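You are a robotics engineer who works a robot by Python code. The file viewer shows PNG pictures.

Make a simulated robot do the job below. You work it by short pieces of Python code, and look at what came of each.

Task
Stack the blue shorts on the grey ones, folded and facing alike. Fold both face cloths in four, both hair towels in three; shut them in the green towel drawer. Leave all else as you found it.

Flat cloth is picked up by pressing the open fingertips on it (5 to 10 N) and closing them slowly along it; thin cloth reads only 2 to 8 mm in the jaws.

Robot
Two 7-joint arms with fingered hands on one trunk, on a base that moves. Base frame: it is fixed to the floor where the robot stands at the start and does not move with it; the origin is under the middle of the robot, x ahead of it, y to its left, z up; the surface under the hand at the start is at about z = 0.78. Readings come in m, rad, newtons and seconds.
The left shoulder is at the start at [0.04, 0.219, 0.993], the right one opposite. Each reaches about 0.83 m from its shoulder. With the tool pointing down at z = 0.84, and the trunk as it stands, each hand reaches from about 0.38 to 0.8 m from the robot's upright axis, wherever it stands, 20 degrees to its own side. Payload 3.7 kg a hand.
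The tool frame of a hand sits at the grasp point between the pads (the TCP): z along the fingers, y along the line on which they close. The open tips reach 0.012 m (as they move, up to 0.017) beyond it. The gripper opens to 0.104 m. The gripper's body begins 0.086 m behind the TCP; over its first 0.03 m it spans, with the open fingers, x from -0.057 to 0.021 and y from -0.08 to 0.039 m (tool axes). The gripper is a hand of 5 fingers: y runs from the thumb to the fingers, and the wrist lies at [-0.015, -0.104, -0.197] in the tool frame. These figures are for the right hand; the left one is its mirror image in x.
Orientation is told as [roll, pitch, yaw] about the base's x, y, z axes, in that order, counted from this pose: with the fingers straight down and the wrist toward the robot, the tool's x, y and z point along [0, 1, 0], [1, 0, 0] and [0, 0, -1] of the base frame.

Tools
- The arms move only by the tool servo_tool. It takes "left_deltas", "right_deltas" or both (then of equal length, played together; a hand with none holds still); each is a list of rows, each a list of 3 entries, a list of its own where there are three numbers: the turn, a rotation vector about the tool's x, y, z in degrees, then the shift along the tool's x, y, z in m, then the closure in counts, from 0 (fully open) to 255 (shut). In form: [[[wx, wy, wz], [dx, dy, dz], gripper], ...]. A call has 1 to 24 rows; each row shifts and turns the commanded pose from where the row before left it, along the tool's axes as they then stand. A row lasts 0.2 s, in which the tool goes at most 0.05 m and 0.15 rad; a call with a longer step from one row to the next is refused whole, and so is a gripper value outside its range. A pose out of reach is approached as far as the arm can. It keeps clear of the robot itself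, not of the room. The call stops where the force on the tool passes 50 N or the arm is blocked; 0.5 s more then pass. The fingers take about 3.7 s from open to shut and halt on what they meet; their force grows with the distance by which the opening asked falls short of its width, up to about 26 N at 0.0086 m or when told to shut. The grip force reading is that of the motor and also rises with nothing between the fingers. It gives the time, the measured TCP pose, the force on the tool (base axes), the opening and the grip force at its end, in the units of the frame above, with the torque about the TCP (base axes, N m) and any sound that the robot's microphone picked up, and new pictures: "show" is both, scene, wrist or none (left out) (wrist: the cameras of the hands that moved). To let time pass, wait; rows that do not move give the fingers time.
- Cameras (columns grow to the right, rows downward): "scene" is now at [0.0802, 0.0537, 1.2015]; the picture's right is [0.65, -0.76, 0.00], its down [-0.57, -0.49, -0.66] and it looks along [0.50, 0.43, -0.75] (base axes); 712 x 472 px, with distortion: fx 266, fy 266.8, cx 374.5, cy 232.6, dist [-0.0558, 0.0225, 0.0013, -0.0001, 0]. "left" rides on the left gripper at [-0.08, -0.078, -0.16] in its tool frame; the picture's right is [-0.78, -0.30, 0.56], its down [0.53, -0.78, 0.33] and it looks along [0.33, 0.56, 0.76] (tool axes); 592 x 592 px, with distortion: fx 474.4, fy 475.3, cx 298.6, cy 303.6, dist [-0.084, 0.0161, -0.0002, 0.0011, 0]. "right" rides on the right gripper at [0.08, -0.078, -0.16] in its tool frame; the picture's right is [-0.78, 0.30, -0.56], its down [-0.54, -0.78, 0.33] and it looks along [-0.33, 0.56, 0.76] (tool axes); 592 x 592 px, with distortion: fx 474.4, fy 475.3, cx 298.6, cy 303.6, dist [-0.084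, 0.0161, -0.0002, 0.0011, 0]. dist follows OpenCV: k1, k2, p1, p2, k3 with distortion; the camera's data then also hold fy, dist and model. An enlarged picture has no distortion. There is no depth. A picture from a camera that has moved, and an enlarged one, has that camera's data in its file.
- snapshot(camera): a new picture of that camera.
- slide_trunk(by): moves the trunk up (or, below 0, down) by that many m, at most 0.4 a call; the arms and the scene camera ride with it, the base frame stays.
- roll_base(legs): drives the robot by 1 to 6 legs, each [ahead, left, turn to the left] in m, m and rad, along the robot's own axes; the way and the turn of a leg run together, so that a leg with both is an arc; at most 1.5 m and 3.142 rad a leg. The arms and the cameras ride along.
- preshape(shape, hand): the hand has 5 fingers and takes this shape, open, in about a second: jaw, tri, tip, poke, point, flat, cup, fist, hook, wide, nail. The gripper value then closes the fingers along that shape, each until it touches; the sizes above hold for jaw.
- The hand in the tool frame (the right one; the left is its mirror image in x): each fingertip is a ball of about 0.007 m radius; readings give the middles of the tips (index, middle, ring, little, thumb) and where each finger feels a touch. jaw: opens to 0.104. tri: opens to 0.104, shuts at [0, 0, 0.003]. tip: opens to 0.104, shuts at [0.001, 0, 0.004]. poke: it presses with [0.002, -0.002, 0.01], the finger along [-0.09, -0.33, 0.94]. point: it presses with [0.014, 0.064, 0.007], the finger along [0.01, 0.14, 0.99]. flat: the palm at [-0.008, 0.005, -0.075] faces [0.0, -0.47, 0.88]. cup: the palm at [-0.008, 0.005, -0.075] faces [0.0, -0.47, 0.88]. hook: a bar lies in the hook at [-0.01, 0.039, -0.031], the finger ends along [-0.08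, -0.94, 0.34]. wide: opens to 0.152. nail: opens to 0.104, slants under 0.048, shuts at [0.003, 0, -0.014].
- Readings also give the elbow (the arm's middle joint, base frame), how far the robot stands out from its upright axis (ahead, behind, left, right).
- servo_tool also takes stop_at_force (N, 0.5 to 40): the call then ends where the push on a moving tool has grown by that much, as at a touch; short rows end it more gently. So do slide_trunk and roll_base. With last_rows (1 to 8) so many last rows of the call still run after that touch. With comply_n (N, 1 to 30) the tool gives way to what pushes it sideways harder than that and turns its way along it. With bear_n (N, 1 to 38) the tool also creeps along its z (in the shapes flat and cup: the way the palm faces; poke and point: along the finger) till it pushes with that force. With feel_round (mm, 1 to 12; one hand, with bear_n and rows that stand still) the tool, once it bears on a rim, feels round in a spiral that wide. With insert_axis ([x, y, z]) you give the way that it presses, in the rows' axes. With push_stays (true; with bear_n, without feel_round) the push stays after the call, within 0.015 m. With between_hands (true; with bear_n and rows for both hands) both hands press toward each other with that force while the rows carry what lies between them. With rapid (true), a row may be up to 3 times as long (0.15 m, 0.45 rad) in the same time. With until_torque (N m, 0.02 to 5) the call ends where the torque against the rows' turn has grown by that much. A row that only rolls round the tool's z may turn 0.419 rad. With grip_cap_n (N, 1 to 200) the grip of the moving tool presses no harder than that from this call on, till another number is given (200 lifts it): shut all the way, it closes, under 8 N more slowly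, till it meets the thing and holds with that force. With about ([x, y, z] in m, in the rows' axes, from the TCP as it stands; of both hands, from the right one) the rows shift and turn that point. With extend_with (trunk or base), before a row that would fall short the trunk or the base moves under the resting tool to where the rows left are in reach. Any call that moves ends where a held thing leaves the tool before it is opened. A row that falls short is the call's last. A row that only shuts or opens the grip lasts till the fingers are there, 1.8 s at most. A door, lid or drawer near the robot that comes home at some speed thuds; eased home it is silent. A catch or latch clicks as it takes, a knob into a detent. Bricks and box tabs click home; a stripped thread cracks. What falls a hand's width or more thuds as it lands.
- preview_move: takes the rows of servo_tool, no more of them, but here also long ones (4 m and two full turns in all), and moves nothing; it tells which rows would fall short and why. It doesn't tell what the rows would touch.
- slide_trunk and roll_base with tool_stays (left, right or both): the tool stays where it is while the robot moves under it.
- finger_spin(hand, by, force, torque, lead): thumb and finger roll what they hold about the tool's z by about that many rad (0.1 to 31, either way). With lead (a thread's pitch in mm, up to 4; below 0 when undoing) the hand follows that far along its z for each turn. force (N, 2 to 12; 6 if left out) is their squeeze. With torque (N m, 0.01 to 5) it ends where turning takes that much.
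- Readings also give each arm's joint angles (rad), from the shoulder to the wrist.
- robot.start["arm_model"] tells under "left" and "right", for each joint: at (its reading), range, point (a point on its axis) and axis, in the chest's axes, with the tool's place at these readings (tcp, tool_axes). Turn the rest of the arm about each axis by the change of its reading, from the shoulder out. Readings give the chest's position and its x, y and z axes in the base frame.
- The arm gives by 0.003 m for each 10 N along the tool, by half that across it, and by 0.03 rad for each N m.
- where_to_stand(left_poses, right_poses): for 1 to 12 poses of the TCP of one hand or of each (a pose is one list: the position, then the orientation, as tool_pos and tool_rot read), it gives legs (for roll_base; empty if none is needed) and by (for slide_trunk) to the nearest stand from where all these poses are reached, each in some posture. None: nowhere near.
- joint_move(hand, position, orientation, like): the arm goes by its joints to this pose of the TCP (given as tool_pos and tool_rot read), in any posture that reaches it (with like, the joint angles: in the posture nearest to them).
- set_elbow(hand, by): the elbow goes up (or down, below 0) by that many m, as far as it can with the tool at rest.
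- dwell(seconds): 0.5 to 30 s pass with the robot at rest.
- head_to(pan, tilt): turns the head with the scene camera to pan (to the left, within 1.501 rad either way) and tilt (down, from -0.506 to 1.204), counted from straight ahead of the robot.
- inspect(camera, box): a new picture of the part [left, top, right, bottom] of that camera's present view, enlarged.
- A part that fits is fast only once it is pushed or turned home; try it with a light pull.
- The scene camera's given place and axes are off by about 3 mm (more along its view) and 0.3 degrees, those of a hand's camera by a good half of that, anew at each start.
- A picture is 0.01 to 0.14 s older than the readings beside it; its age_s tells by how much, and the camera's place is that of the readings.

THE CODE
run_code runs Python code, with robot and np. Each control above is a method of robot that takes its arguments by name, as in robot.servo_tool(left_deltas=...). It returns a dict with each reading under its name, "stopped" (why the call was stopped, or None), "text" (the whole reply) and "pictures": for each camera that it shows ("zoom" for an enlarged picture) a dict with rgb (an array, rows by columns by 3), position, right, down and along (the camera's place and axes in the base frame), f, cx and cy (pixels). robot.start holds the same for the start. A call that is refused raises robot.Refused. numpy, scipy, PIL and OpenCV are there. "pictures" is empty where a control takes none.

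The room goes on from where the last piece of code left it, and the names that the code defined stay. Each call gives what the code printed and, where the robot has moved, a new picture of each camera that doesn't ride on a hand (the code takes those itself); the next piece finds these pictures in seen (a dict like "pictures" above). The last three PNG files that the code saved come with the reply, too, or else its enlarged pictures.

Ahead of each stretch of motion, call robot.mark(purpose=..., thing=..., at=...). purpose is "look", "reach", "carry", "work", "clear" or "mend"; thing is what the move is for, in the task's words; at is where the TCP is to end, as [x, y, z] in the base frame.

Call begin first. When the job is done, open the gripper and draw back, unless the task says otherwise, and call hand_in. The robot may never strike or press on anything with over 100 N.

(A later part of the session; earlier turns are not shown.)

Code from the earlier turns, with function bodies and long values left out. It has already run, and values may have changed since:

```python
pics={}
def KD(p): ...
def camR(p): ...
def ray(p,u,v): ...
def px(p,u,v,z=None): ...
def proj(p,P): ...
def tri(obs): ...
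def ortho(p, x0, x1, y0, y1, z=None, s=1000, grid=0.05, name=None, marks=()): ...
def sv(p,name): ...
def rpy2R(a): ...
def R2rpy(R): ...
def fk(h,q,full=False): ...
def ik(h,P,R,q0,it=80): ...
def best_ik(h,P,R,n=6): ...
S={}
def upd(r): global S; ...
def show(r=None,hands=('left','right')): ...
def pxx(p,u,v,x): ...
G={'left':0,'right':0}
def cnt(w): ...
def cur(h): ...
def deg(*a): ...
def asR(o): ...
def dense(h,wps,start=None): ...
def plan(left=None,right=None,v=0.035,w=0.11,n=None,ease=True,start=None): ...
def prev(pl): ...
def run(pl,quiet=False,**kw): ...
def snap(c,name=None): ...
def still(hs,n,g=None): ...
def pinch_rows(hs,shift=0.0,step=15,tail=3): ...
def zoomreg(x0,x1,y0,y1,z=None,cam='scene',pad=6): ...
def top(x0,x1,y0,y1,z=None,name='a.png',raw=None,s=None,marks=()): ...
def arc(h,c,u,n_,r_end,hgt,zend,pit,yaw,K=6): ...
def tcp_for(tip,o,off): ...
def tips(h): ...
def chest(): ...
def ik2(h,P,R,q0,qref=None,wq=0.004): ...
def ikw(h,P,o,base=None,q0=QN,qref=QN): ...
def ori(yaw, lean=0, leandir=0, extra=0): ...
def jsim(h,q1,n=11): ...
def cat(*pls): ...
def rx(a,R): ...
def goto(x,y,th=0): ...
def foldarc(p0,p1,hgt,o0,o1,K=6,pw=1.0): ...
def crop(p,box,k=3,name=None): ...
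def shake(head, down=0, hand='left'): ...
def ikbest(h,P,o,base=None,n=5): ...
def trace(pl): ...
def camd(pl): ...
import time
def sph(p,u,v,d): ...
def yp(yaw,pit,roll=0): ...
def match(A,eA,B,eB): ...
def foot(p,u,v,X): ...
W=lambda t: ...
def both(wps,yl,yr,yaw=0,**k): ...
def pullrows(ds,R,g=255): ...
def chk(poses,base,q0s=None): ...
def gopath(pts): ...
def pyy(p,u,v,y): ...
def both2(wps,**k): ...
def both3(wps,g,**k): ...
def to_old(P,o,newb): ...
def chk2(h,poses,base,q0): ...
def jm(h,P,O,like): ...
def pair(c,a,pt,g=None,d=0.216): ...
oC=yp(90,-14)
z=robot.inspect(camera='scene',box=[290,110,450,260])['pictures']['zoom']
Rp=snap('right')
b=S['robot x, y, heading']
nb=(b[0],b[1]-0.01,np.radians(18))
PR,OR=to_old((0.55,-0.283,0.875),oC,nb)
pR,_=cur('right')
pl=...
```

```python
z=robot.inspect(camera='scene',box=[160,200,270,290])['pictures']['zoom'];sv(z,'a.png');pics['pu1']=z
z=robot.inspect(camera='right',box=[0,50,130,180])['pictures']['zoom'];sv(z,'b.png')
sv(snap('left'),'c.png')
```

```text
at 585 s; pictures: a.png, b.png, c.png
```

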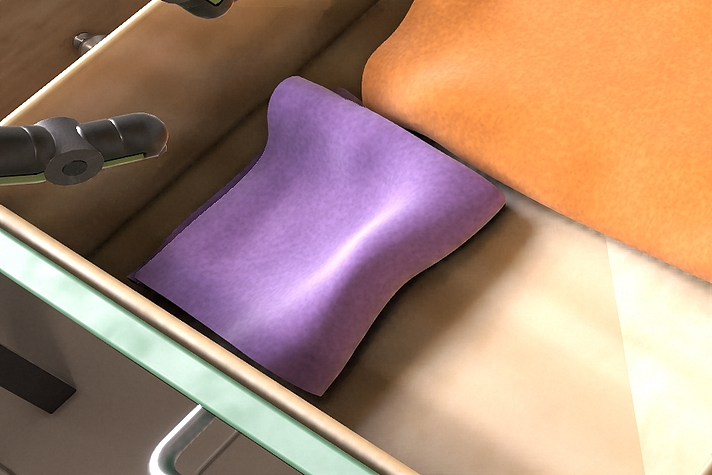

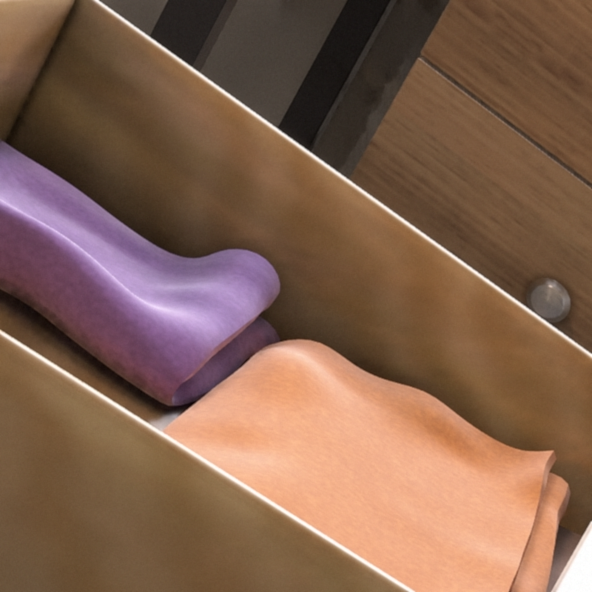

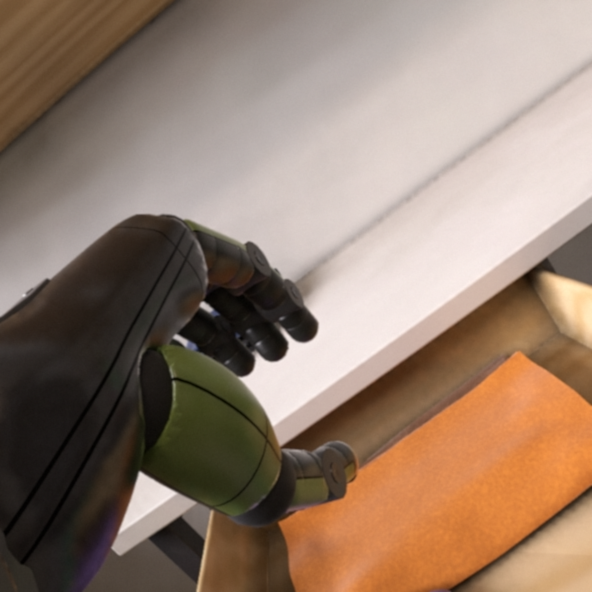

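```python
b=S['robot x, y, heading'];nb2=(b[0]+0.01,b[1]+0.01,np.radians(56))
PR,OR=to_old((0.25,0.43,0.925),yp(90,-42),nb2);print(PR)
pl=plan(right=[((0.55,-0.18,0.945),yp(76,-36)),((0.55,0.02,0.94),yp(62,-40)),(PR,OR)],v=0.036)
if prev(pl):
    r=run(pl)
    r=gopath([nb2])
    pl=plan(right=[((0.246,0.47,0.865),yp(90,-46)),((0.246,0.495,0.795),yp(90,-48))],v=0.026)
    if S['right_elbow'][2]>1.0 and prev(pl):
        r=run(pl)
    time.sleep(0.4)
    z=robot.inspect(camera='scene',box=[290,130,450,280])['pictures']['zoom'];sv(z,'b.png');Rp=snap('right');sv(Rp,'c.png')
```

```text
[0.489 0.227 0.925]
16 rows: every row is in reach
right fingertips at the last pose, as now bent (base frame): [[0.493, 0.241, 0.932], [0.506, 0.23, 0.932], [0.516, 0.214, 0.931], [0.523, 0.2, 0.942], [0.486, 0.222, 0.919]]
t 589.9 stopped None base [0.0839, -0.0383, 0.314] chest [0.0815, -0.0357, 1.0605]
  right [0.4896, 0.2263, 0.9253] [0.005, -0.733, 0.906] F [0.8, 0.2, -0.8] w 0.012 gf 14.4 q [1.147, 0.29, -1.377, 2.077, -0.01, -1.18, 1.22] el [0.479, -0.216, 0.937]
  * right joints allow a turn about the tool's z of [1.222, -2.443]
t 592.1 stopped None base [0.0908, -0.0237, 0.976] chest [0.087, -0.0243, 1.0606]
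  left [-0.0964, 0.4678, 0.8801] [-0.006, -0.698, 0.441] F [0.0, -0.1, 0.0] w 0.0442 gf 0.1 q [0.497, 2.157, -1.449, 2.04, 0.848, 0.923, 0.506] el [-0.339, 0.2249, 1.2019]
  right [0.2484, 0.4335, 0.9254] [0.005, -0.733, 1.564] F [0.6, 0.8, -1.3] w 0.0115 gf 13.5 q [1.147, 0.29, -1.375, 2.077, -0.01, -1.182, 1.222] el [0.5109, 0.077, 0.937]
at 593 s; pictures: scene, b.png, c.png
```

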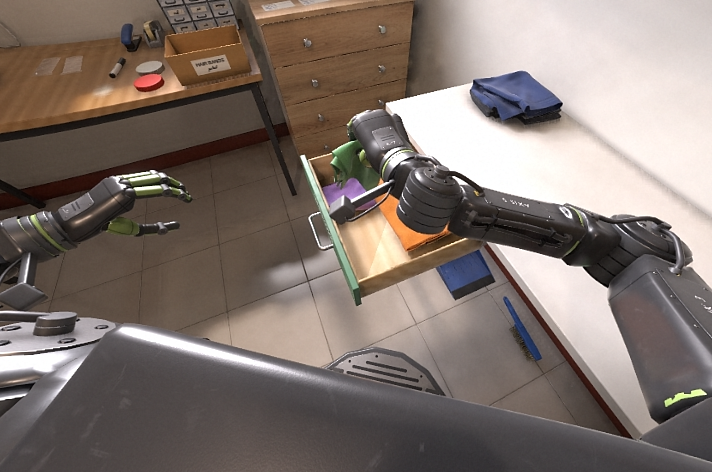

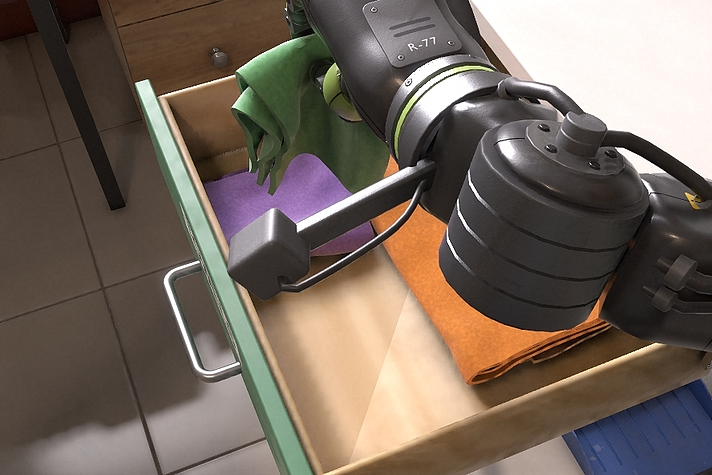

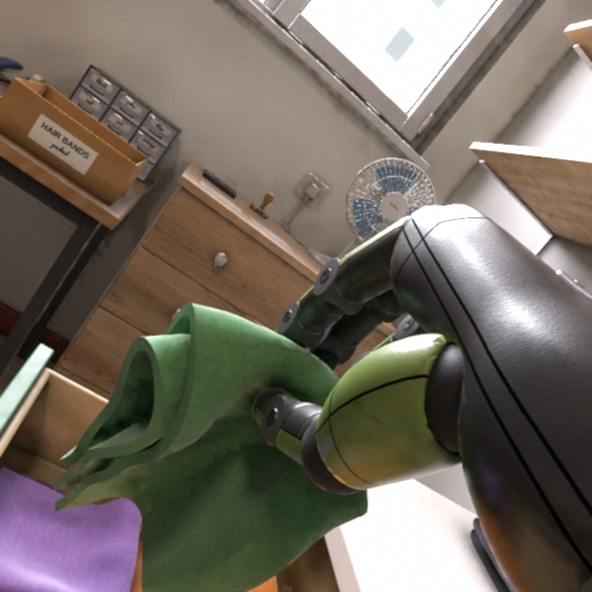

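```python
pR,_=cur('right')
z2=dict(z);z2['position']=np.array(z['position'])+[-0.006,0.005,0]
for nm,a,b in [('corner bottom',(272,195),(56,509)),('notch',(305,153),(128,500)),('corner top',(248,172),(60,460))]:
    X,e=tri([(z2,*a),(Rp,*b)]);print(nm,(X-pR).round(3),round(e[0],4))
r=upd(robot.set_elbow(hand='right',by=0.11));show(r,['right'])
pl=plan(right=[((0.247,0.51,0.885),yp(90,-46)),((0.246,0.56,0.835),yp(90,-48)),((0.246,0.565,0.812),yp(90,-48))],v=0.026)
if prev(pl):
    r=run(pl);time.sleep(0.4)
    z=robot.inspect(camera='scene',box=[290,110,450,260])['pictures']['zoom'];sv(z,'b.png');Rp=snap('right');sv(Rp,'c.png')
```

```text
corner bottom [-0.037  0.046 -0.146] 0.0047
notch [ 0.022  0.139 -0.207] 0.0023
corner top [-0.05   0.052 -0.12 ] 0.0038
t 594.7 stopped None base [0.0908, -0.0237, 0.976] chest [0.0865, -0.0242, 1.0596]
  right [0.248, 0.4336, 0.9252] [0.002, -0.736, 1.565] F [0.6, 0.9, -1.6] w 0.0112 gf 14.5 q [1.543, 0.291, -1.751, 2.077, 0.028, -1.18, 1.662] el [0.526, 0.098, 1.0479]
9 rows: every row is in reach
right fingertips at the last pose, as now bent (base frame): [[0.24, 0.576, 0.82], [0.257, 0.576, 0.819], [0.274, 0.569, 0.818], [0.289, 0.561, 0.827], [0.243, 0.56, 0.804]]
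t 597.0 stopped None base [0.0908, -0.0237, 0.976] chest [0.0866, -0.0237, 1.0609]
  right [0.2457, 0.5641, 0.8112] [0.007, -0.831, 1.569] F [0.8, 0.5, -1.3] w 0.0112 gf 14.1 q [1.258, 0.017, -1.812, 1.344, -0.424, -0.81, 1.906] el [0.4497, 0.14, 0.9588]
  * right joints allow a turn about the tool's z of [1.222, -2.618]
at 597 s; pictures: scene, b.png, c.png
```

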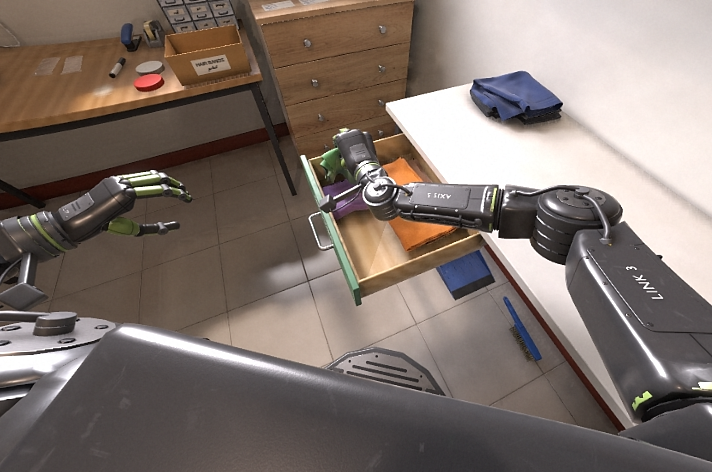

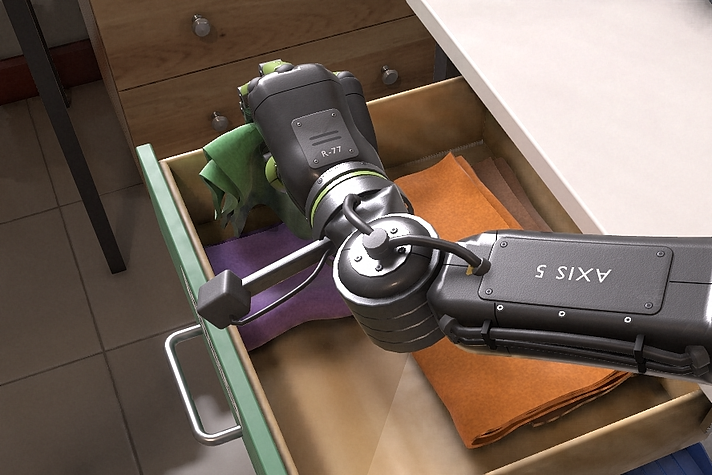

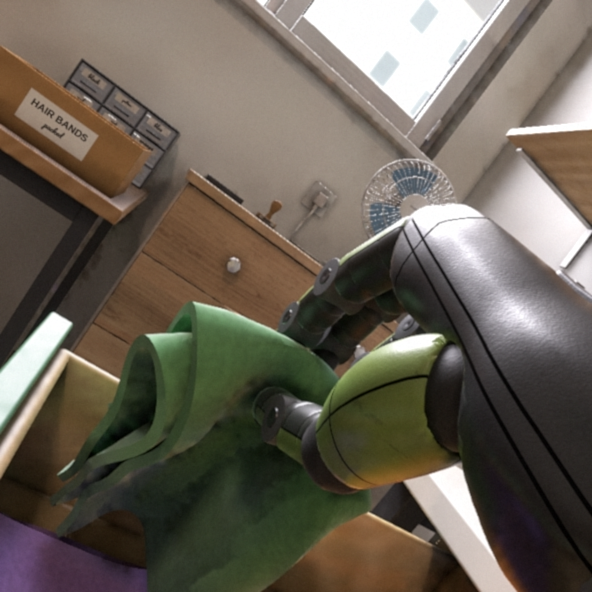

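```python
pl=plan(right=[((0.246,0.53,0.795),yp(90,-48)),((0.246,0.48,0.78),yp(90,-45)),((0.246,0.432,0.76),yp(90,-38)),((0.246,0.393,0.736),yp(90,-27)),((0.246,0.367,0.71),yp(90,-16)),((0.246,0.358,0.69),yp(90,-11))],v=0.018)
if prev(pl):
    r=run(pl)
    z=robot.inspect(camera='scene',box=[290,130,450,290])['pictures']['zoom'];sv(z,'b.png');Rp=snap('right');sv(Rp,'c.png')
    ortho(Rp,0.15,0.36,0.28,0.66,z=0.675,s=2300,grid=0.02,name='a.png')
```

```text
16 rows: every row is in reach
right fingertips at the last pose, as now bent (base frame): [[0.24, 0.373, 0.689], [0.257, 0.372, 0.689], [0.274, 0.366, 0.692], [0.289, 0.365, 0.704], [0.244, 0.35, 0.687]]
t 600.9 stopped None base [0.0908, -0.0237, 0.976] chest [0.0869, -0.0244, 1.0608]
  right [0.2466, 0.3589, 0.6902] [-0.002, -0.199, 1.571] F [0.0, 1.7, -0.9] w 0.009 gf 13.6 q [1.297, 0.244, -1.977, 1.899, 0.225, -1.063, 1.588] el [0.509, 0.0968, 0.969]
  * right joints allow a turn about the tool's z of [2.094, -2.793]
at 601 s; pictures: scene, b.png, c.png, a.png
```

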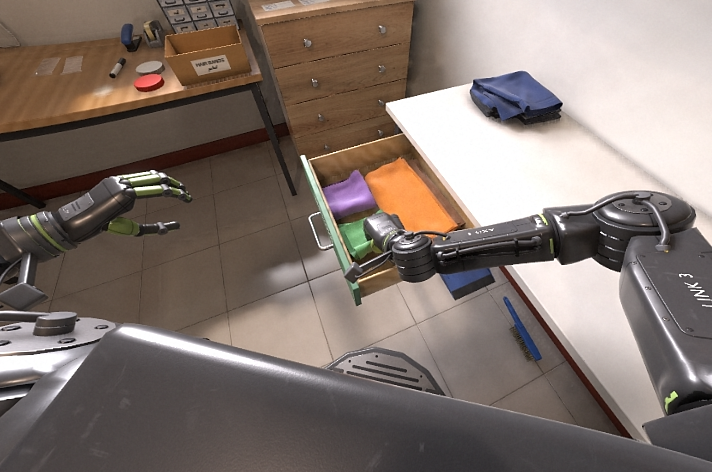

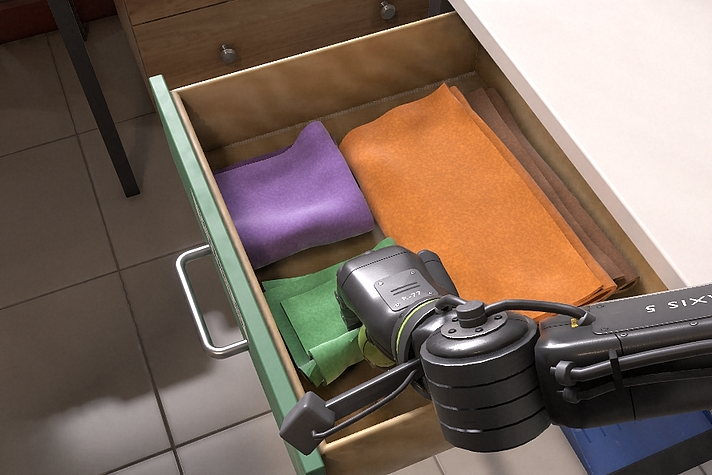

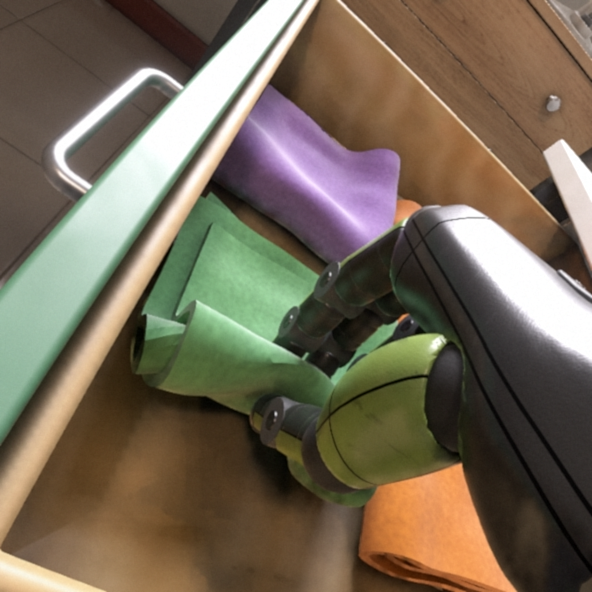

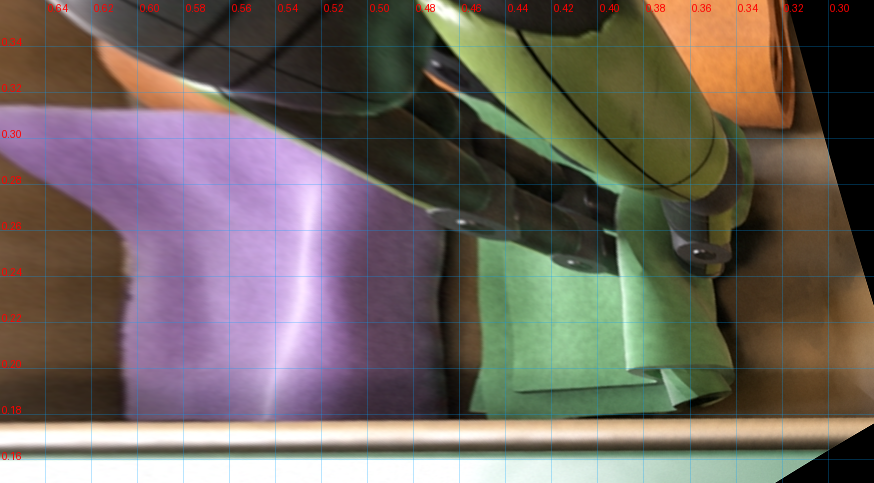

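```python
print([k for k in S.keys()])
p=snap('scene','s.png'); p=snap('right','r.png')
p=top(0.1,0.55,0.22,0.7,z=0.69,name='a.png')
print(cur('right'),tips('right'))
```

```text
['stopped', 'text', 'clock', 'left_tool_pos', 'left_tool_rot', 'left_wrist_force', 'left_torque', 'left_grip_width', 'left_grasp_force', 'left_shape', 'left_fingertips', 'left_joint angles', 'left_elbow', 'right_tool_pos', 'right_tool_rot', 'right_wrist_force', 'right_torque', 'right_grip_width', 'right_grasp_force', 'right_shape', 'right_fingertips', 'right_joint angles', 'right_elbow', 'trunk travel left (down, up)', 'robot x, y, heading', 'stands out', 'chest position', 'chest axes', 'head pan, tilt', "left joints allow a turn about the tool's z of", "right joints allow a turn about the tool's z of", 'left_mean force', 'right_mean force', 'left_touch', 'right_touch', 'stopped in row 4 (right hand)', 'stopped in row 12 (left hand)']
(array([0.247, 0.359, 0.69 ]), array([[-1.   , -0.   ,  0.002],
       [ 0.   ,  0.98 ,  0.198],
       [-0.002,  0.198, -0.98 ]])) [[0.241 0.372 0.689]
 [0.257 0.37  0.689]
 [0.274 0.366 0.691]
 [0.289 0.365 0.704]
 [0.245 0.348 0.685]]
at 601 s; pictures: s.png, r.png, a.png
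```

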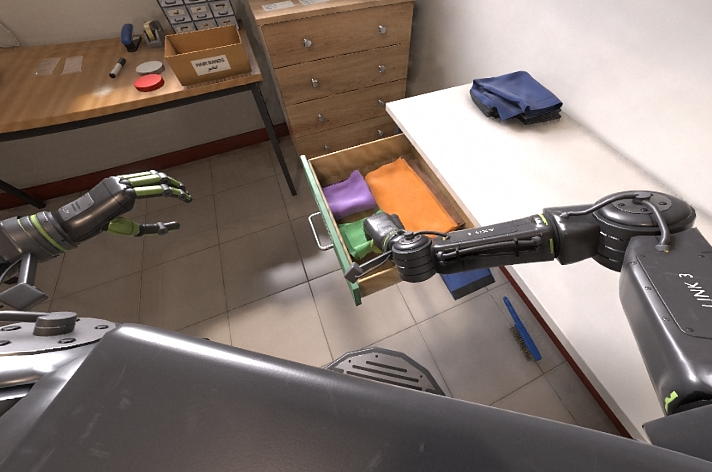

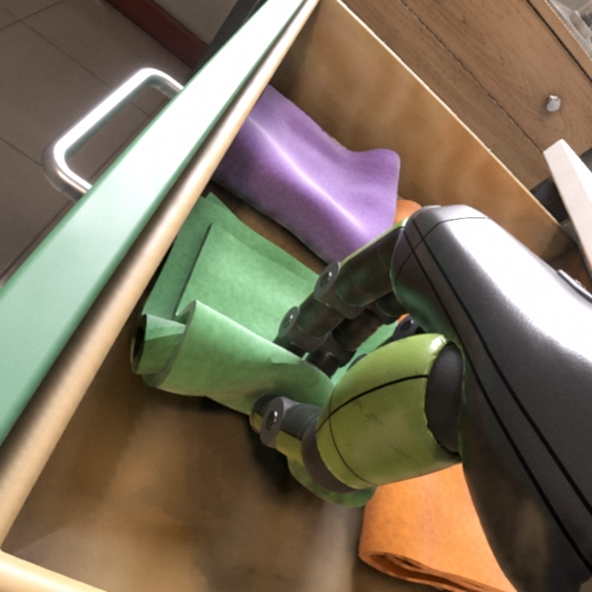

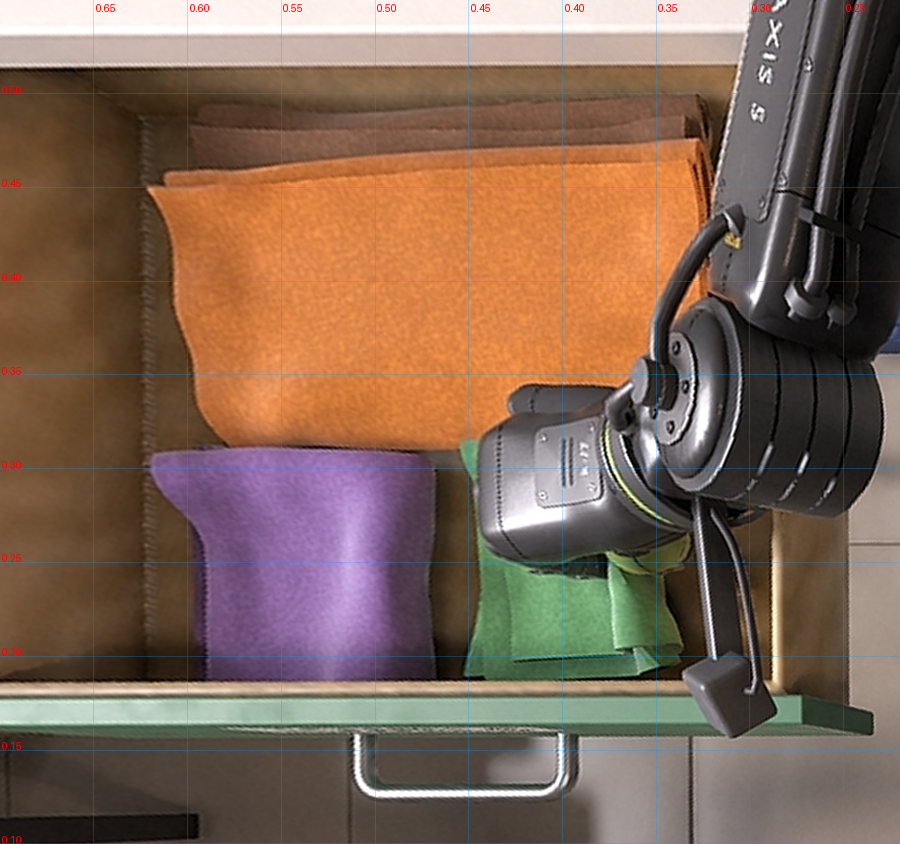

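```python
robot.mark(purpose='clear',thing='green face cloth',at=[0.247,0.359,0.80])
O=yp(90,-11)
pl=plan(right=[([0.2466,0.357,0.682],O,255)],v=0.01,ease=False)
pl2={'right_deltas':[[[0,0,0],[0,0,0],cnt(0.024)]]}
r=run(cat(pl,pl2),stop_at_force=8)
p=snap('right','r.png')
print(tips('right'))
```

```text
t 602.5 stopped None base [0.0908, -0.0237, 0.976] chest [0.0868, -0.0244, 1.0607]
  right [0.2459, 0.3565, 0.6822] [0.0, -0.19, 1.571] F [0.3, 1.1, -0.7] w 0.025 gf 8.2 q [1.278, 0.243, -1.983, 1.887, 0.216, -1.056, 1.587] el [0.5081, 0.095, 0.9641]
  * right joints allow a turn about the tool's z of [2.094, -2.793]
[[0.24  0.375 0.682]
 [0.257 0.377 0.683]
 [0.272 0.373 0.685]
 [0.287 0.372 0.697]
 [0.245 0.34  0.677]]
at 603 s; pictures: scene, r.png
```

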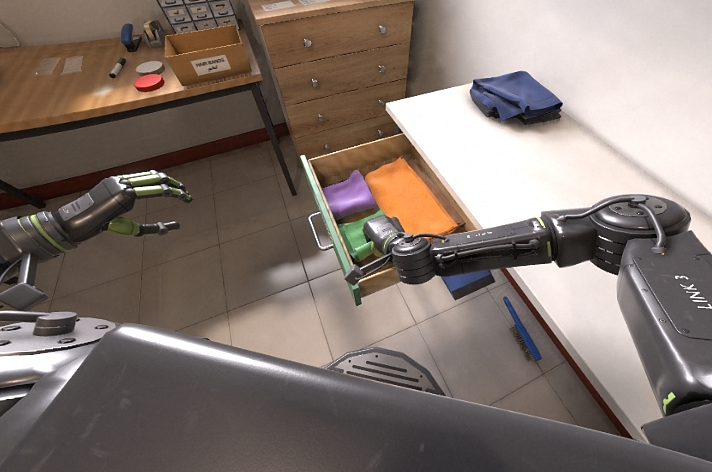

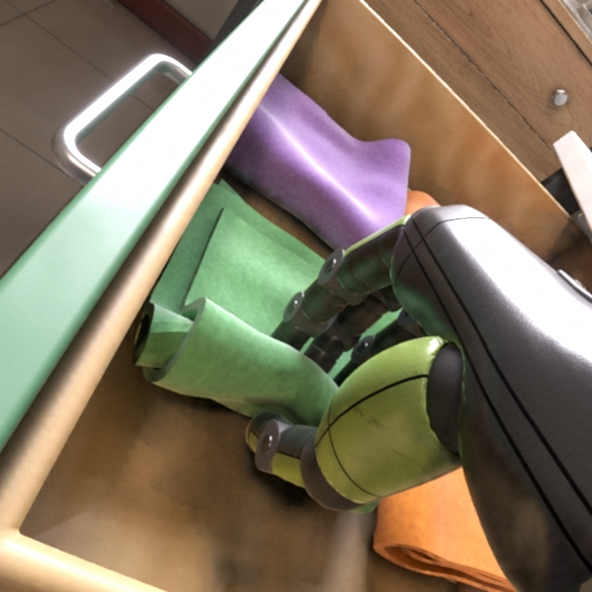

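```python
pl=plan(right=[([0.2466,0.350,0.688],O,cnt(0.032)),([0.2466,0.342,0.703],O,cnt(0.034)),([0.2466,0.336,0.725],O,cnt(0.034))],v=0.008,ease=False)
prev(pl)
r=run(pl,stop_at_force=5)
p=snap('right','r.png')
print(tips('right'))
```

```text
7 rows: every row is in reach
right fingertips at the last pose, as now bent (base frame): [[0.24, 0.353, 0.724], [0.257, 0.354, 0.724], [0.273, 0.35, 0.726], [0.288, 0.349, 0.739], [0.246, 0.324, 0.72]]
t 605.4 stopped None base [0.0908, -0.0237, 0.976] chest [0.0866, -0.0243, 1.0615]
  right [0.2466, 0.3367, 0.7247] [0.0, -0.192, 1.571] F [0.3, 1.3, -1.0] w 0.035 gf 0.0 q [1.353, 0.291, -1.948, 2.042, 0.284, -1.145, 1.576] el [0.522, 0.0899, 0.9878]
  * right joints allow a turn about the tool's z of [1.745, -2.793]
[[0.241 0.361 0.725]
 [0.258 0.359 0.725]
 [0.274 0.36  0.73 ]
 [0.289 0.361 0.741]
 [0.247 0.314 0.719]]
at 605 s; pictures: scene, r.png
```

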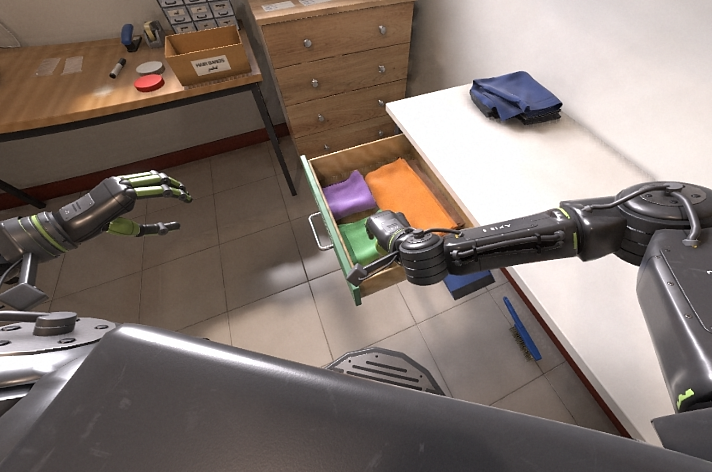

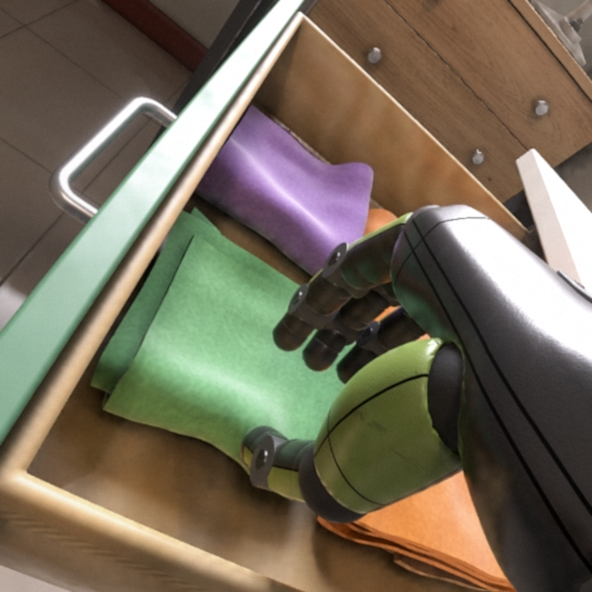

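```python
z=robot.inspect(camera='right',box=[60,80,420,500])['pictures']['zoom'];sv(z,'z.png')
p=top(0.1,0.55,0.22,0.7,z=0.675,name='a.png',raw='b.png')
```

```text
at 605 s; pictures: z.png, a.png, b.png
```

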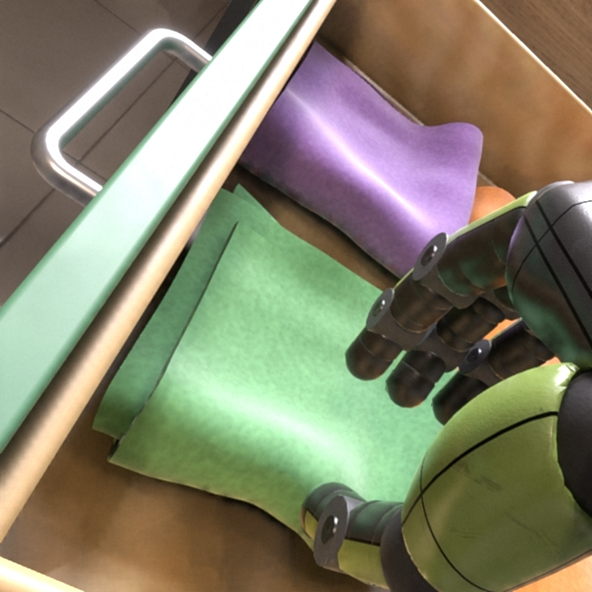

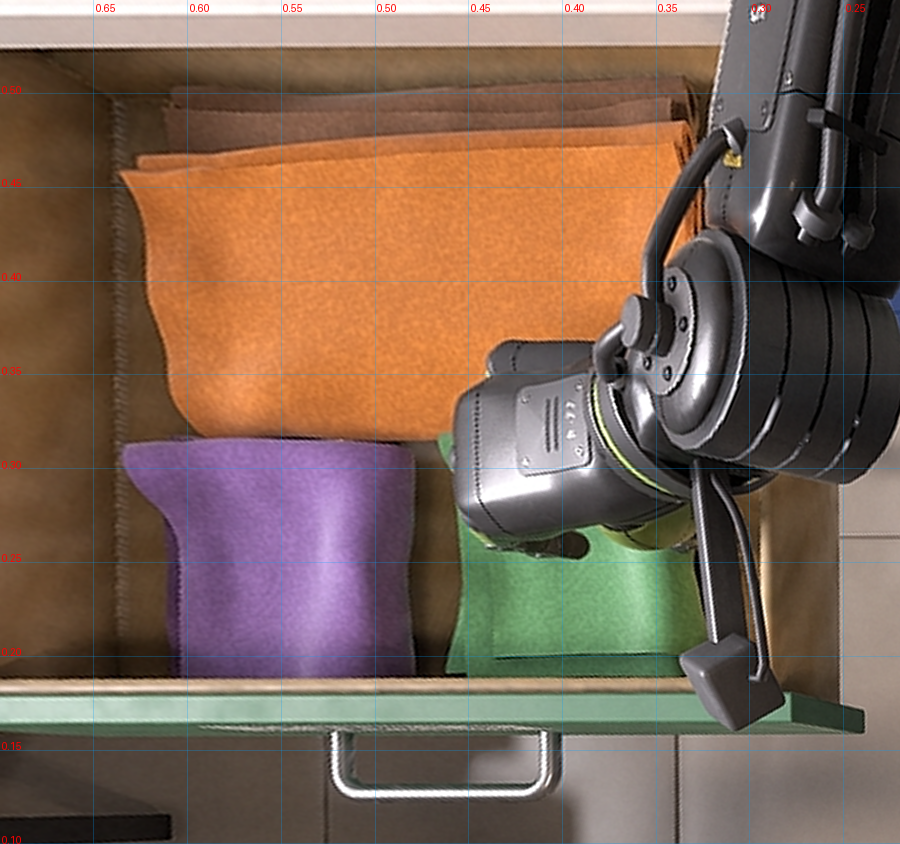

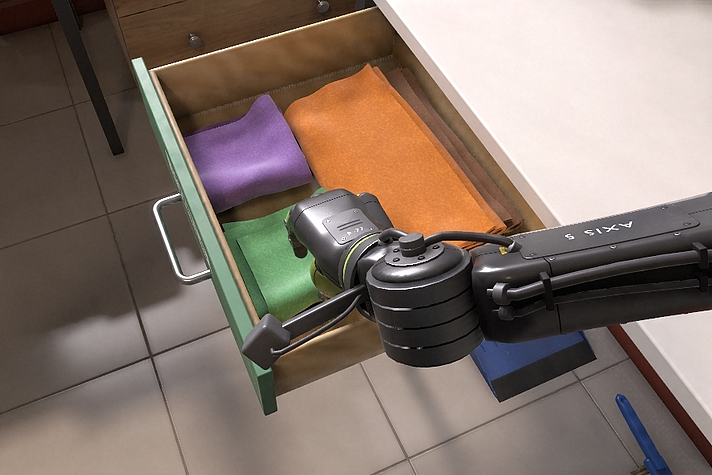

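```python
zs=zoomreg(0.17,0.33,0.46,0.65,0.68);sv(zs,'a.png')
zr=zoomreg(0.17,0.33,0.46,0.65,0.68,cam='right');sv(zr,'b.png')
for z in (zs,zr): print({k:(np.round(v,3) if k!='rgb' else v.shape) for k,v in z.items()})
print(list(pics.keys()))
```

```text
{'position': array([0.125, 0.057, 1.259]), 'right': array([ 0.921, -0.389,  0.002]), 'down': array([-0.326, -0.775, -0.541]), 'along': array([ 0.212,  0.497, -0.841]), 'f': np.float64(1649.1), 'cx': np.float64(524.9), 'cy': np.float64(471.9), 'age_s': np.float64(0.032), 'rgb': (475, 712, 3)}
{'position': array([0.166, 0.23 , 0.867]), 'right': array([0.777, 0.183, 0.602]), 'down': array([ 0.533, -0.7  , -0.475]), 'along': array([ 0.334,  0.69 , -0.642]), 'f': np.float64(1040.3), 'cx': np.float64(320.4), 'cy': np.float64(531.7), 'age_s': np.float64(0.034), 'rgb': (592, 592, 3)}
['s0', 'grey0', 's1', 'z1', 'l0', 'r0', 'rz0', 'lz0', 'rz1', 'lz1', 's2', 's3', 'z3', 'zg', 'left1', 'right1', 's4', 's5', 'tan0', 'tanL', 'tanR', 't1', 'o1', 't2', 'o2', 'g0', 'o3', 'rz2', 'rz3', 'rz4', 'rz5', 'rz6', 'rz7', 'rz8', 'rz9', 'h1', 'h1l', 'h1r', 'h2', 'h3', 'h3l', 'h4', 'h4l', 'h4r', 'h5', 'h5l', 'h5r', 'h6', 'h6l', 'h7', 'h7l', 'h8', 'h8l', 'h9', 'h9l', 'h10', 'h10l', 'of1', 'm1', 'm1l', 'm1r', 'm2', 'm2r', 'm2l', 'r1', 'r2', 'of2', 'of3', 'd0', 'd1l', 'd1', 'd2l', 'd2', 'd3', 't3', 't4', 'd4', 'p1l', 'p1r', 'p1', 'p2', 'p3', 'p4l', 'p4', 'p5', 'p6', 'p7', 'pu1']
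at 605 s; pictures: a.png, b.png
```

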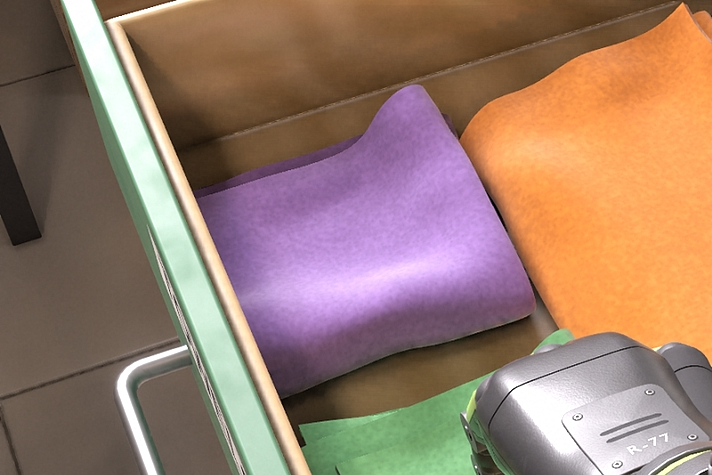

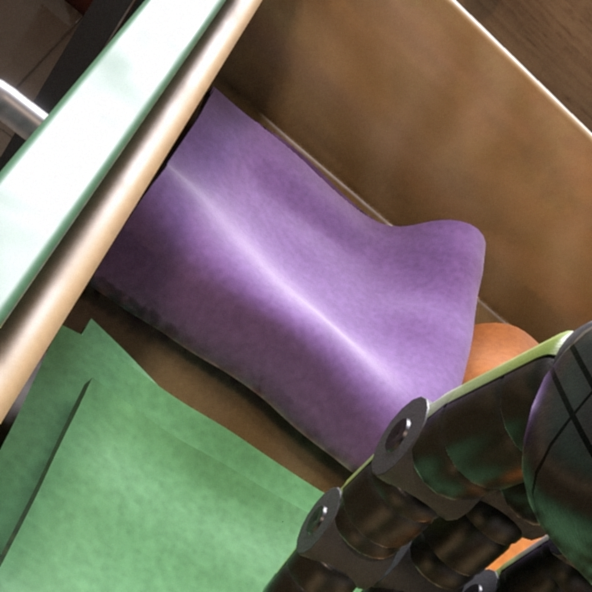

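```python
from scipy.ndimage import gaussian_filter as gf
def sweep(A,B,x0,x1,y0,y1,zs_,s=1500,win=9):
    out=[]
    for z in zs_:
        ims=[]
        for p in (A,B):
            a=np.array(ortho(p,x0,x1,y0,y1,z=z,s=s,grid=None),float).mean(2)
            a=gf(a,1.0)-gf(a,4)
            a=a/np.sqrt(gf(a*a,5)+0.05)
            ims.append(a)
        a,b=ims
        out.append(gf(a*b,win)/np.sqrt(gf(a*a,win)*gf(b*b,win)))
    return np.array(out)
zz=np.arange(0.655,0.73,0.001)
x0,x1,y0,y1=0.17,0.33,0.46,0.65
C=sweep(zs,zr,x0,x1,y0,y1,zz)
s=1500
for x in np.arange(0.31,0.18,-0.015):
    print('%.3f'%x,' '.join('%4.0f(%d)'%((zz[C[:,int((x1-x)*s),int((y1-y)*s)].argmax()]-0.658)*1000,10*C[:,int((x1-x)*s),int((y1-y)*s)].max()) for y in np.arange(0.61,0.465,-0.0125)))
print('     ',' '.join('%7.3f'%y for y in np.arange(0.61,0.465,-0.0125)))
print(tri([(zs,412,85),(zr,465,222)]))
print(tri([(zs,358,143),(zr,392,226)]))
print(tri([(zs,300,424),(zr,91,319)]))
```

```text
0.310    7(3)   48(2)   38(3)   47(3)   49(1)   27(1)   36(2)   69(2)   61(3)   56(2)   55(3)   53(1)
0.295   43(3)   18(3)   37(1)   27(1)   28(1)   21(1)   45(1)   52(2)   63(3)   60(1)    8(2)   58(1)
0.280   48(2)   43(6)   29(3)   37(1)   38(1)   38(2)   11(2)   16(4)   63(2)   65(3)   48(2)   60(1)
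0.265   44(1)   43(4)   43(3)   62(4)   64(2)   49(2)   13(4)   17(5)    7(3)   10(3)   68(1)   71(0)
0.250   16(5)   23(5)   17(3)   13(3)    9(2)   58(3)   14(4)   17(3)   12(2)   20(5)   69(2)   63(2)
0.235   16(4)   24(6)   55(4)   14(4)   15(2)   44(3)   15(4)   18(4)   56(2)   -3(6)   -2(4)   57(4)
0.220   17(6)   24(5)   16(2)   17(2)   10(2)   53(2)   13(3)   19(3)   21(3)   -3(6)   -3(6)    1(4)
0.205   18(4)   17(5)   25(1)   35(1)   52(3)   12(2)   15(4)   14(2)   46(2)   -3(3)   -3(6)   -3(7)
0.190   38(2)   45(2)   37(2)   46(2)   48(3)   56(3)    4(3)   13(2)   71(2)   16(2)   26(3)   31(3)
        0.610   0.598   0.585   0.573   0.560   0.548   0.535   0.523   0.510   0.498   0.485   0.473
(array([0.296, 0.622, 0.689]), [0.00894270018697998, 0.008942700186980054])
(array([0.267, 0.608, 0.675]), [0.004305953324835305, 0.0043059533248353465])
(array([0.188, 0.467, 0.666]), [0.005625702544882369, 0.0056257025448824514])
at 605 s; pictures: none, as the robot has not moved
```

```python
best=None
for dx in np.arange(-0.016,0.017,0.002):
    B=dict(zr);B['position']=np.array(zr['position'])+np.array([dx,0,0])
    C=sweep(zs,B,0.2,0.3,0.49,0.6,np.arange(0.655,0.72,0.0015),s=1000,win=7)
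    print(round(dx,3),C.max(0).mean().round(3))
```

```text
-0.016 0.391
-0.014 0.39
-0.012 0.391
-0.01 0.394
-0.008 0.418
-0.006 0.45
-0.004 0.471
-0.002 0.5
0.0 0.528
0.002 0.545
0.004 0.555
0.006 0.56
0.008 0.64
0.01 0.762
0.012 0.632
0.014 0.555
0.016 0.552
at 605 s; pictures: none, as the robot has not moved
```

```python
B=dict(zr);B['position']=np.array(zr['position'])+np.array([0.010,0,0])
zz=np.arange(0.645,0.73,0.001)
x0,x1,y0,y1=0.17,0.33,0.43,0.67
C=sweep(zs,B,x0,x1,y0,y1,zz,win=7)
s=1500
ys=np.arange(0.635,0.435,-0.0125)
for x in np.arange(0.32,0.18,-0.0125):
    print('%.3f'%x,' '.join(('%4.0f'%((zz[C[:,int((x1-x)*s),int((y1-y)*s)].argmax()]-0.658)*1000) if C[:,int((x1-x)*s),int((y1-y)*s)].max()>0.55 else '   .') for y in ys))
print('     ',' '.join('%4.0f'%(y*1000) for y in ys))
print(tri([(zs,412,85),(B,465,222)]))
print(tri([(zs,358,143),(B,392,226)]))
print(tri([(zs,300,424),(B,91,319)]))
print(tri([(zs,108,22),(B,262,-20)]))
```

```text
code220:12: RuntimeWarning: invalid value encountered in divide
  out.append(gf(a*b,win)/np.sqrt(gf(a*a,win)*gf(b*b,win)))
0.320    .    .    .   28    .   25   25    .    .    .    .    .    .    .    .    .
0.307    .    .   31   30   28   25   25   23    .    .    .    .    .    .    .    .
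0.295    .    .   36   34    .   21    .    .    .    .    .    .    .    .    .    .
0.282    .    .   27    .    .   13    .   13   13   18    .   -5    .    .    .    .
0.270    .    .   19   14   12   11   11   11    .   18   22   -5    .    .    9    .
0.257   56    .    .   14   12   11   11   11   14   18    .   -5    .    .   10   33
0.245    .    .    .   15   13   12   12   11    .   18   23   -5    .    .   11    .
0.232    .    .   16   16   14   12   12   12    .   20   23   -5   -4    .    7    8
0.220    .    .   17   17   14   12   12   13    .   22   23   20   -4    2    3    8
0.207    .   10   18   17   15   14   14   15   19   24   24   21   -3    2    .    .
0.195    .    .    .    .    .    .    .    .    .    .    .    .    .   71    .    .
0.182    .    .    .    .   57   62   66   70   71   71   71   71   71   71   71   71
       635  622  610  598  585  573  560  548  535  523  510  498  485  473  460  448
(array([0.3  , 0.619, 0.691]), [0.004151581312592778, 0.004151581312592695])
(array([0.271, 0.605, 0.677]), [0.0005497833152622728, 0.000549783315262174])
(array([0.193, 0.471, 0.661]), [0.0007084475501544561, 0.0007084475501544825])
(array([0.182, 0.76 , 0.654]), [0.0018564397344689417, 0.0018564397344689395])
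at 605 s; pictures: none, as the robot has not moved
```

```python
q0=S['left_joint angles']
for th in [56,45,35,25]:
  for yaw,pit in [(0,-60),(10,-60),(20,-60),(0,-50)]:
    O=yp(yaw,pit);a=O[:,2]
    poses=[(S['left_tool_pos'],yp(25,-40)),([0.0,0.46,0.76],yp((25+yaw)/2,(pit-40)/2)),(np.array([0.130,0.458,0.667])-0.06*a,O)]+[([x,0.458,0.667],O) for x in (0.13,0.21,0.29,0.37,0.4405)]
    print(th,yaw,pit,chk2('left',poses,[0.091,-0.024,np.radians(th)],q0))
```

```text
56 0 -60 [(0.0, 0.42, 1.2), (0.0, 0.76, 1.05), (0.0, 0.79, 0.95), (0.0, 0.85, 0.91), (0.0, 1.01, 0.89), (0.0, 1.08, 0.87), (0.0, 0.89, 0.86), (0.0, 0.64, 0.85)]
56 10 -60 [(0.0, 0.42, 1.2), (0.0, 0.69, 1.06), (0.0, 0.88, 0.95), (0.0, 0.94, 0.91), (0.0, 1.09, 0.89), (0.0, 1.12, 0.86), (0.0, 0.93, 0.85), (0.0, 0.71, 0.84)]
56 20 -60 [(0.0, 0.42, 1.2), (0.0, 0.63, 1.06), (0.0, 0.85, 0.95), (0.0, 0.97, 0.91), (0.0, 1.01, 0.88), (0.0, 1.1, 0.86), (0.0, 0.93, 0.84), (0.0, 0.72, 0.83)]
56 0 -50 [(0.0, 0.42, 1.2), (0.0, 0.7, 1.07), (0.0, 0.98, 0.98), (0.0, 1.08, 0.94), (0.0, 1.09, 0.91), (0.0, 1.1, 0.89), (0.0, 0.97, 0.87), (0.0, 0.75, 0.87)]
45 0 -60 [(0.0, 0.28, 1.22), (0.0, 0.69, 1.09), (0.0, 0.59, 0.98), (0.0, 0.67, 0.95), (0.0, 0.78, 0.93), (0.0, 0.81, 0.91), (0.0, 0.84, 0.89), (0.0, 0.85, 0.88)]
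45 10 -60 [(0.0, 0.28, 1.22), (0.0, 0.65, 1.09), (0.0, 0.62, 0.99), (0.0, 0.69, 0.95), (0.0, 0.76, 0.93), (0.0, 0.81, 0.91), (0.0, 0.85, 0.89), (0.0, 0.87, 0.87)]
45 20 -60 [(0.0, 0.28, 1.22), (0.0, 0.61, 1.09), (0.0, 0.6, 0.98), (0.0, 0.67, 0.95), (0.0, 0.74, 0.93), (0.0, 0.8, 0.9), (0.0, 0.84, 0.88), (0.0, 0.87, 0.87)]
45 0 -50 [(0.0, 0.28, 1.22), (0.0, 0.68, 1.1), (0.0, 0.76, 1.02), (0.0, 0.78, 0.98), (0.0, 0.82, 0.95), (0.0, 0.87, 0.93), (0.0, 0.91, 0.91), (0.0, 0.91, 0.9)]
35 0 -60 [(0.0, 0.16, 1.23), (0.0, 0.23, 1.1), (0.0, 0.27, 1.0), (0.0, 0.31, 0.97), (0.0, 0.35, 0.96), (0.0, 0.41, 0.95), (0.0, 0.46, 0.93), (0.0, 0.5, 0.92)]
35 10 -60 [(0.0, 0.16, 1.23), (0.0, 0.17, 1.1), (0.0, 0.22, 1.0), (0.0, 0.26, 0.97), (0.0, 0.32, 0.96), (0.0, 0.38, 0.94), (0.0, 0.44, 0.93), (0.0, 0.49, 0.92)]
35 20 -60 [(0.0, 0.16, 1.23), (0.0, 0.11, 1.1), (0.0, 0.19, 0.99), (0.0, 0.24, 0.96), (0.0, 0.3, 0.95), (0.0, 0.37, 0.94), (0.0, 0.43, 0.92), (0.0, 0.49, 0.91)]
35 0 -50 [(0.0, 0.16, 1.23), (0.0, 0.29, 1.11), (0.0, 0.31, 1.04), (0.0, 0.33, 1.0), (0.0, 0.39, 0.99), (0.0, 0.46, 0.97), (0.0, 0.52, 0.95), (0.0, 0.56, 0.94)]
25 0 -60 [(0.0, 0.05, 1.23), (0.001, 0.05, 1.04), (0.04, 0.05, 0.92), (0.068, 0.05, 0.89), (0.092, 0.05, 0.87), (0.126, 0.05, 0.85), (0.17, 0.05, 0.84), (0.217, 0.05, 0.83)]
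25 10 -60 [(0.0, 0.05, 1.23), (0.009, 0.05, 1.06), (0.062, 0.05, 0.96), (0.084, 0.05, 0.92), (0.104, 0.05, 0.9), (0.135, 0.05, 0.87), (0.178, 0.05, 0.85), (0.223, 0.05, 0.83)]
25 20 -60 [(0.0, 0.05, 1.23), (0.018, 0.05, 1.07), (0.082, 0.05, 1.0), (0.099, 0.05, 0.95), (0.117, 0.05, 0.92), (0.147, 0.05, 0.89), (0.188, 0.05, 0.86), (0.232, 0.05, 0.84)]
25 0 -50 [(0.0, 0.05, 1.23), (0.0, 0.05, 1.08), (0.014, 0.05, 0.94), (0.047, 0.05, 0.91), (0.071, 0.05, 0.88), (0.108, 0.05, 0.86), (0.156, 0.05, 0.84), (0.205, 0.05, 0.83)]
at 605 s; pictures: none, as the robot has not moved
```

```python
OL=yp(0,-60);a=OL[:,2];print(a)
pre=np.array([0.130,0.458,0.667])-0.06*a
gL=cnt(0.040)
plA=plan(left=[([-0.085,0.466,0.86],yp(22,-42),G['left']),([-0.04,0.462,0.79],yp(12,-50),gL),([0.02,0.459,0.735],yp(3,-58),gL),(pre,OL,gL)],
         right=[([0.25,0.335,0.80],yp(88,-14),G['right']),([0.31,0.29,0.875],yp(75,-22),cnt(0.045)),([0.42,0.20,0.91],yp(55,-30),cnt(0.055)),([0.51,0.11,0.92],yp(38,-35),cnt(0.06))])
prev(plA)
t=trace(plA)
print(chk2('right',t['right'][::2],None,S['right_joint angles']))
q=np.array(S['right_joint angles'])
for P,R in t['right'][::3]:
    q,e,el=ikw('right',P,R,None,q0=q,qref=q);print(P,el,q.round(2))
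# full stroke preview
full=plan(left=[([-0.04,0.462,0.79],yp(12,-50),gL),(pre,OL,gL),([0.13,0.458,0.667],OL,gL),([0.3,0.458,0.667],OL,gL),([0.445,0.458,0.667],OL,gL)])
prev(full)
# handle check
zs=zoomreg(0.10,0.18,0.39,0.55,0.669);sv(zs,'a.png')
ortho(zs,0.08,0.2,0.38,0.56,z=0.669,s=4000,grid=0.01,name='b.png')
p=snap('left','l.png')
```

```text
[ 0.866  0.    -0.5  ]
15 rows: right hand would fall short: row 7, 8, 9, 10, 11, 12, 13, 14 (row 7: joint 4 at its end (1 is at the shoulder); short by 0.007 m and 0.017 rad; the last pose is in reach with the trunk moved by -0.25 m; with extend_with the robot looks for a place from which the rows are in reach)
left fingertips at the last pose, as now bent (base frame): [[0.096, 0.453, 0.72], [0.097, 0.47, 0.721], [0.093, 0.487, 0.723], [0.084, 0.502, 0.731], [0.066, 0.459, 0.67]]
right fingertips at the last pose, as now bent (base frame): [[0.523, 0.127, 0.93], [0.533, 0.113, 0.93], [0.541, 0.1, 0.934], [0.547, 0.084, 0.945], [0.495, 0.097, 0.905]]
[(0.0, 0.48, 0.99), (0.0, 0.39, 1.01), (0.0, 0.26, 1.04), (0.0, 0.06, 1.06), (0.033, 0.05, 1.08), (0.066, 0.05, 1.1), (0.09, 0.05, 1.12), (0.107, 0.05, 1.13)]
[0.247 0.337 0.725] [0.52  0.091 0.988] [ 1.35  0.29 -1.95  2.04  0.29 -1.14  1.57]
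[0.25  0.335 0.799] [0.53  0.09  1.028] [ 1.48  0.32 -1.85  2.18  0.41 -1.26  1.58]
[0.307 0.292 0.873] [0.561 0.052 1.058] [ 1.57  0.47 -1.77  2.45  0.4  -1.56  1.71]
[0.382 0.232 0.902] [0.574 0.026 1.087] [ 1.67  0.56 -1.77  2.46  0.52 -1.75  1.8 ]
[0.458 0.164 0.916] [ 0.59  -0.019  1.111] [ 1.79  0.71 -1.87  2.46  0.59 -1.86  1.9 ]
[0.51 0.11 0.92] [ 0.601 -0.079  1.121] [ 1.89  0.89 -2.02  2.46  0.55 -1.86  1.93]
20 rows: every row is in reach
left fingertips at the last pose, as now bent (base frame): [[0.463, 0.454, 0.69], [0.463, 0.471, 0.691], [0.46, 0.488, 0.693], [0.45, 0.503, 0.701], [0.432, 0.46, 0.64]]
at 605 s; pictures: scene, a.png, b.png, l.png
```

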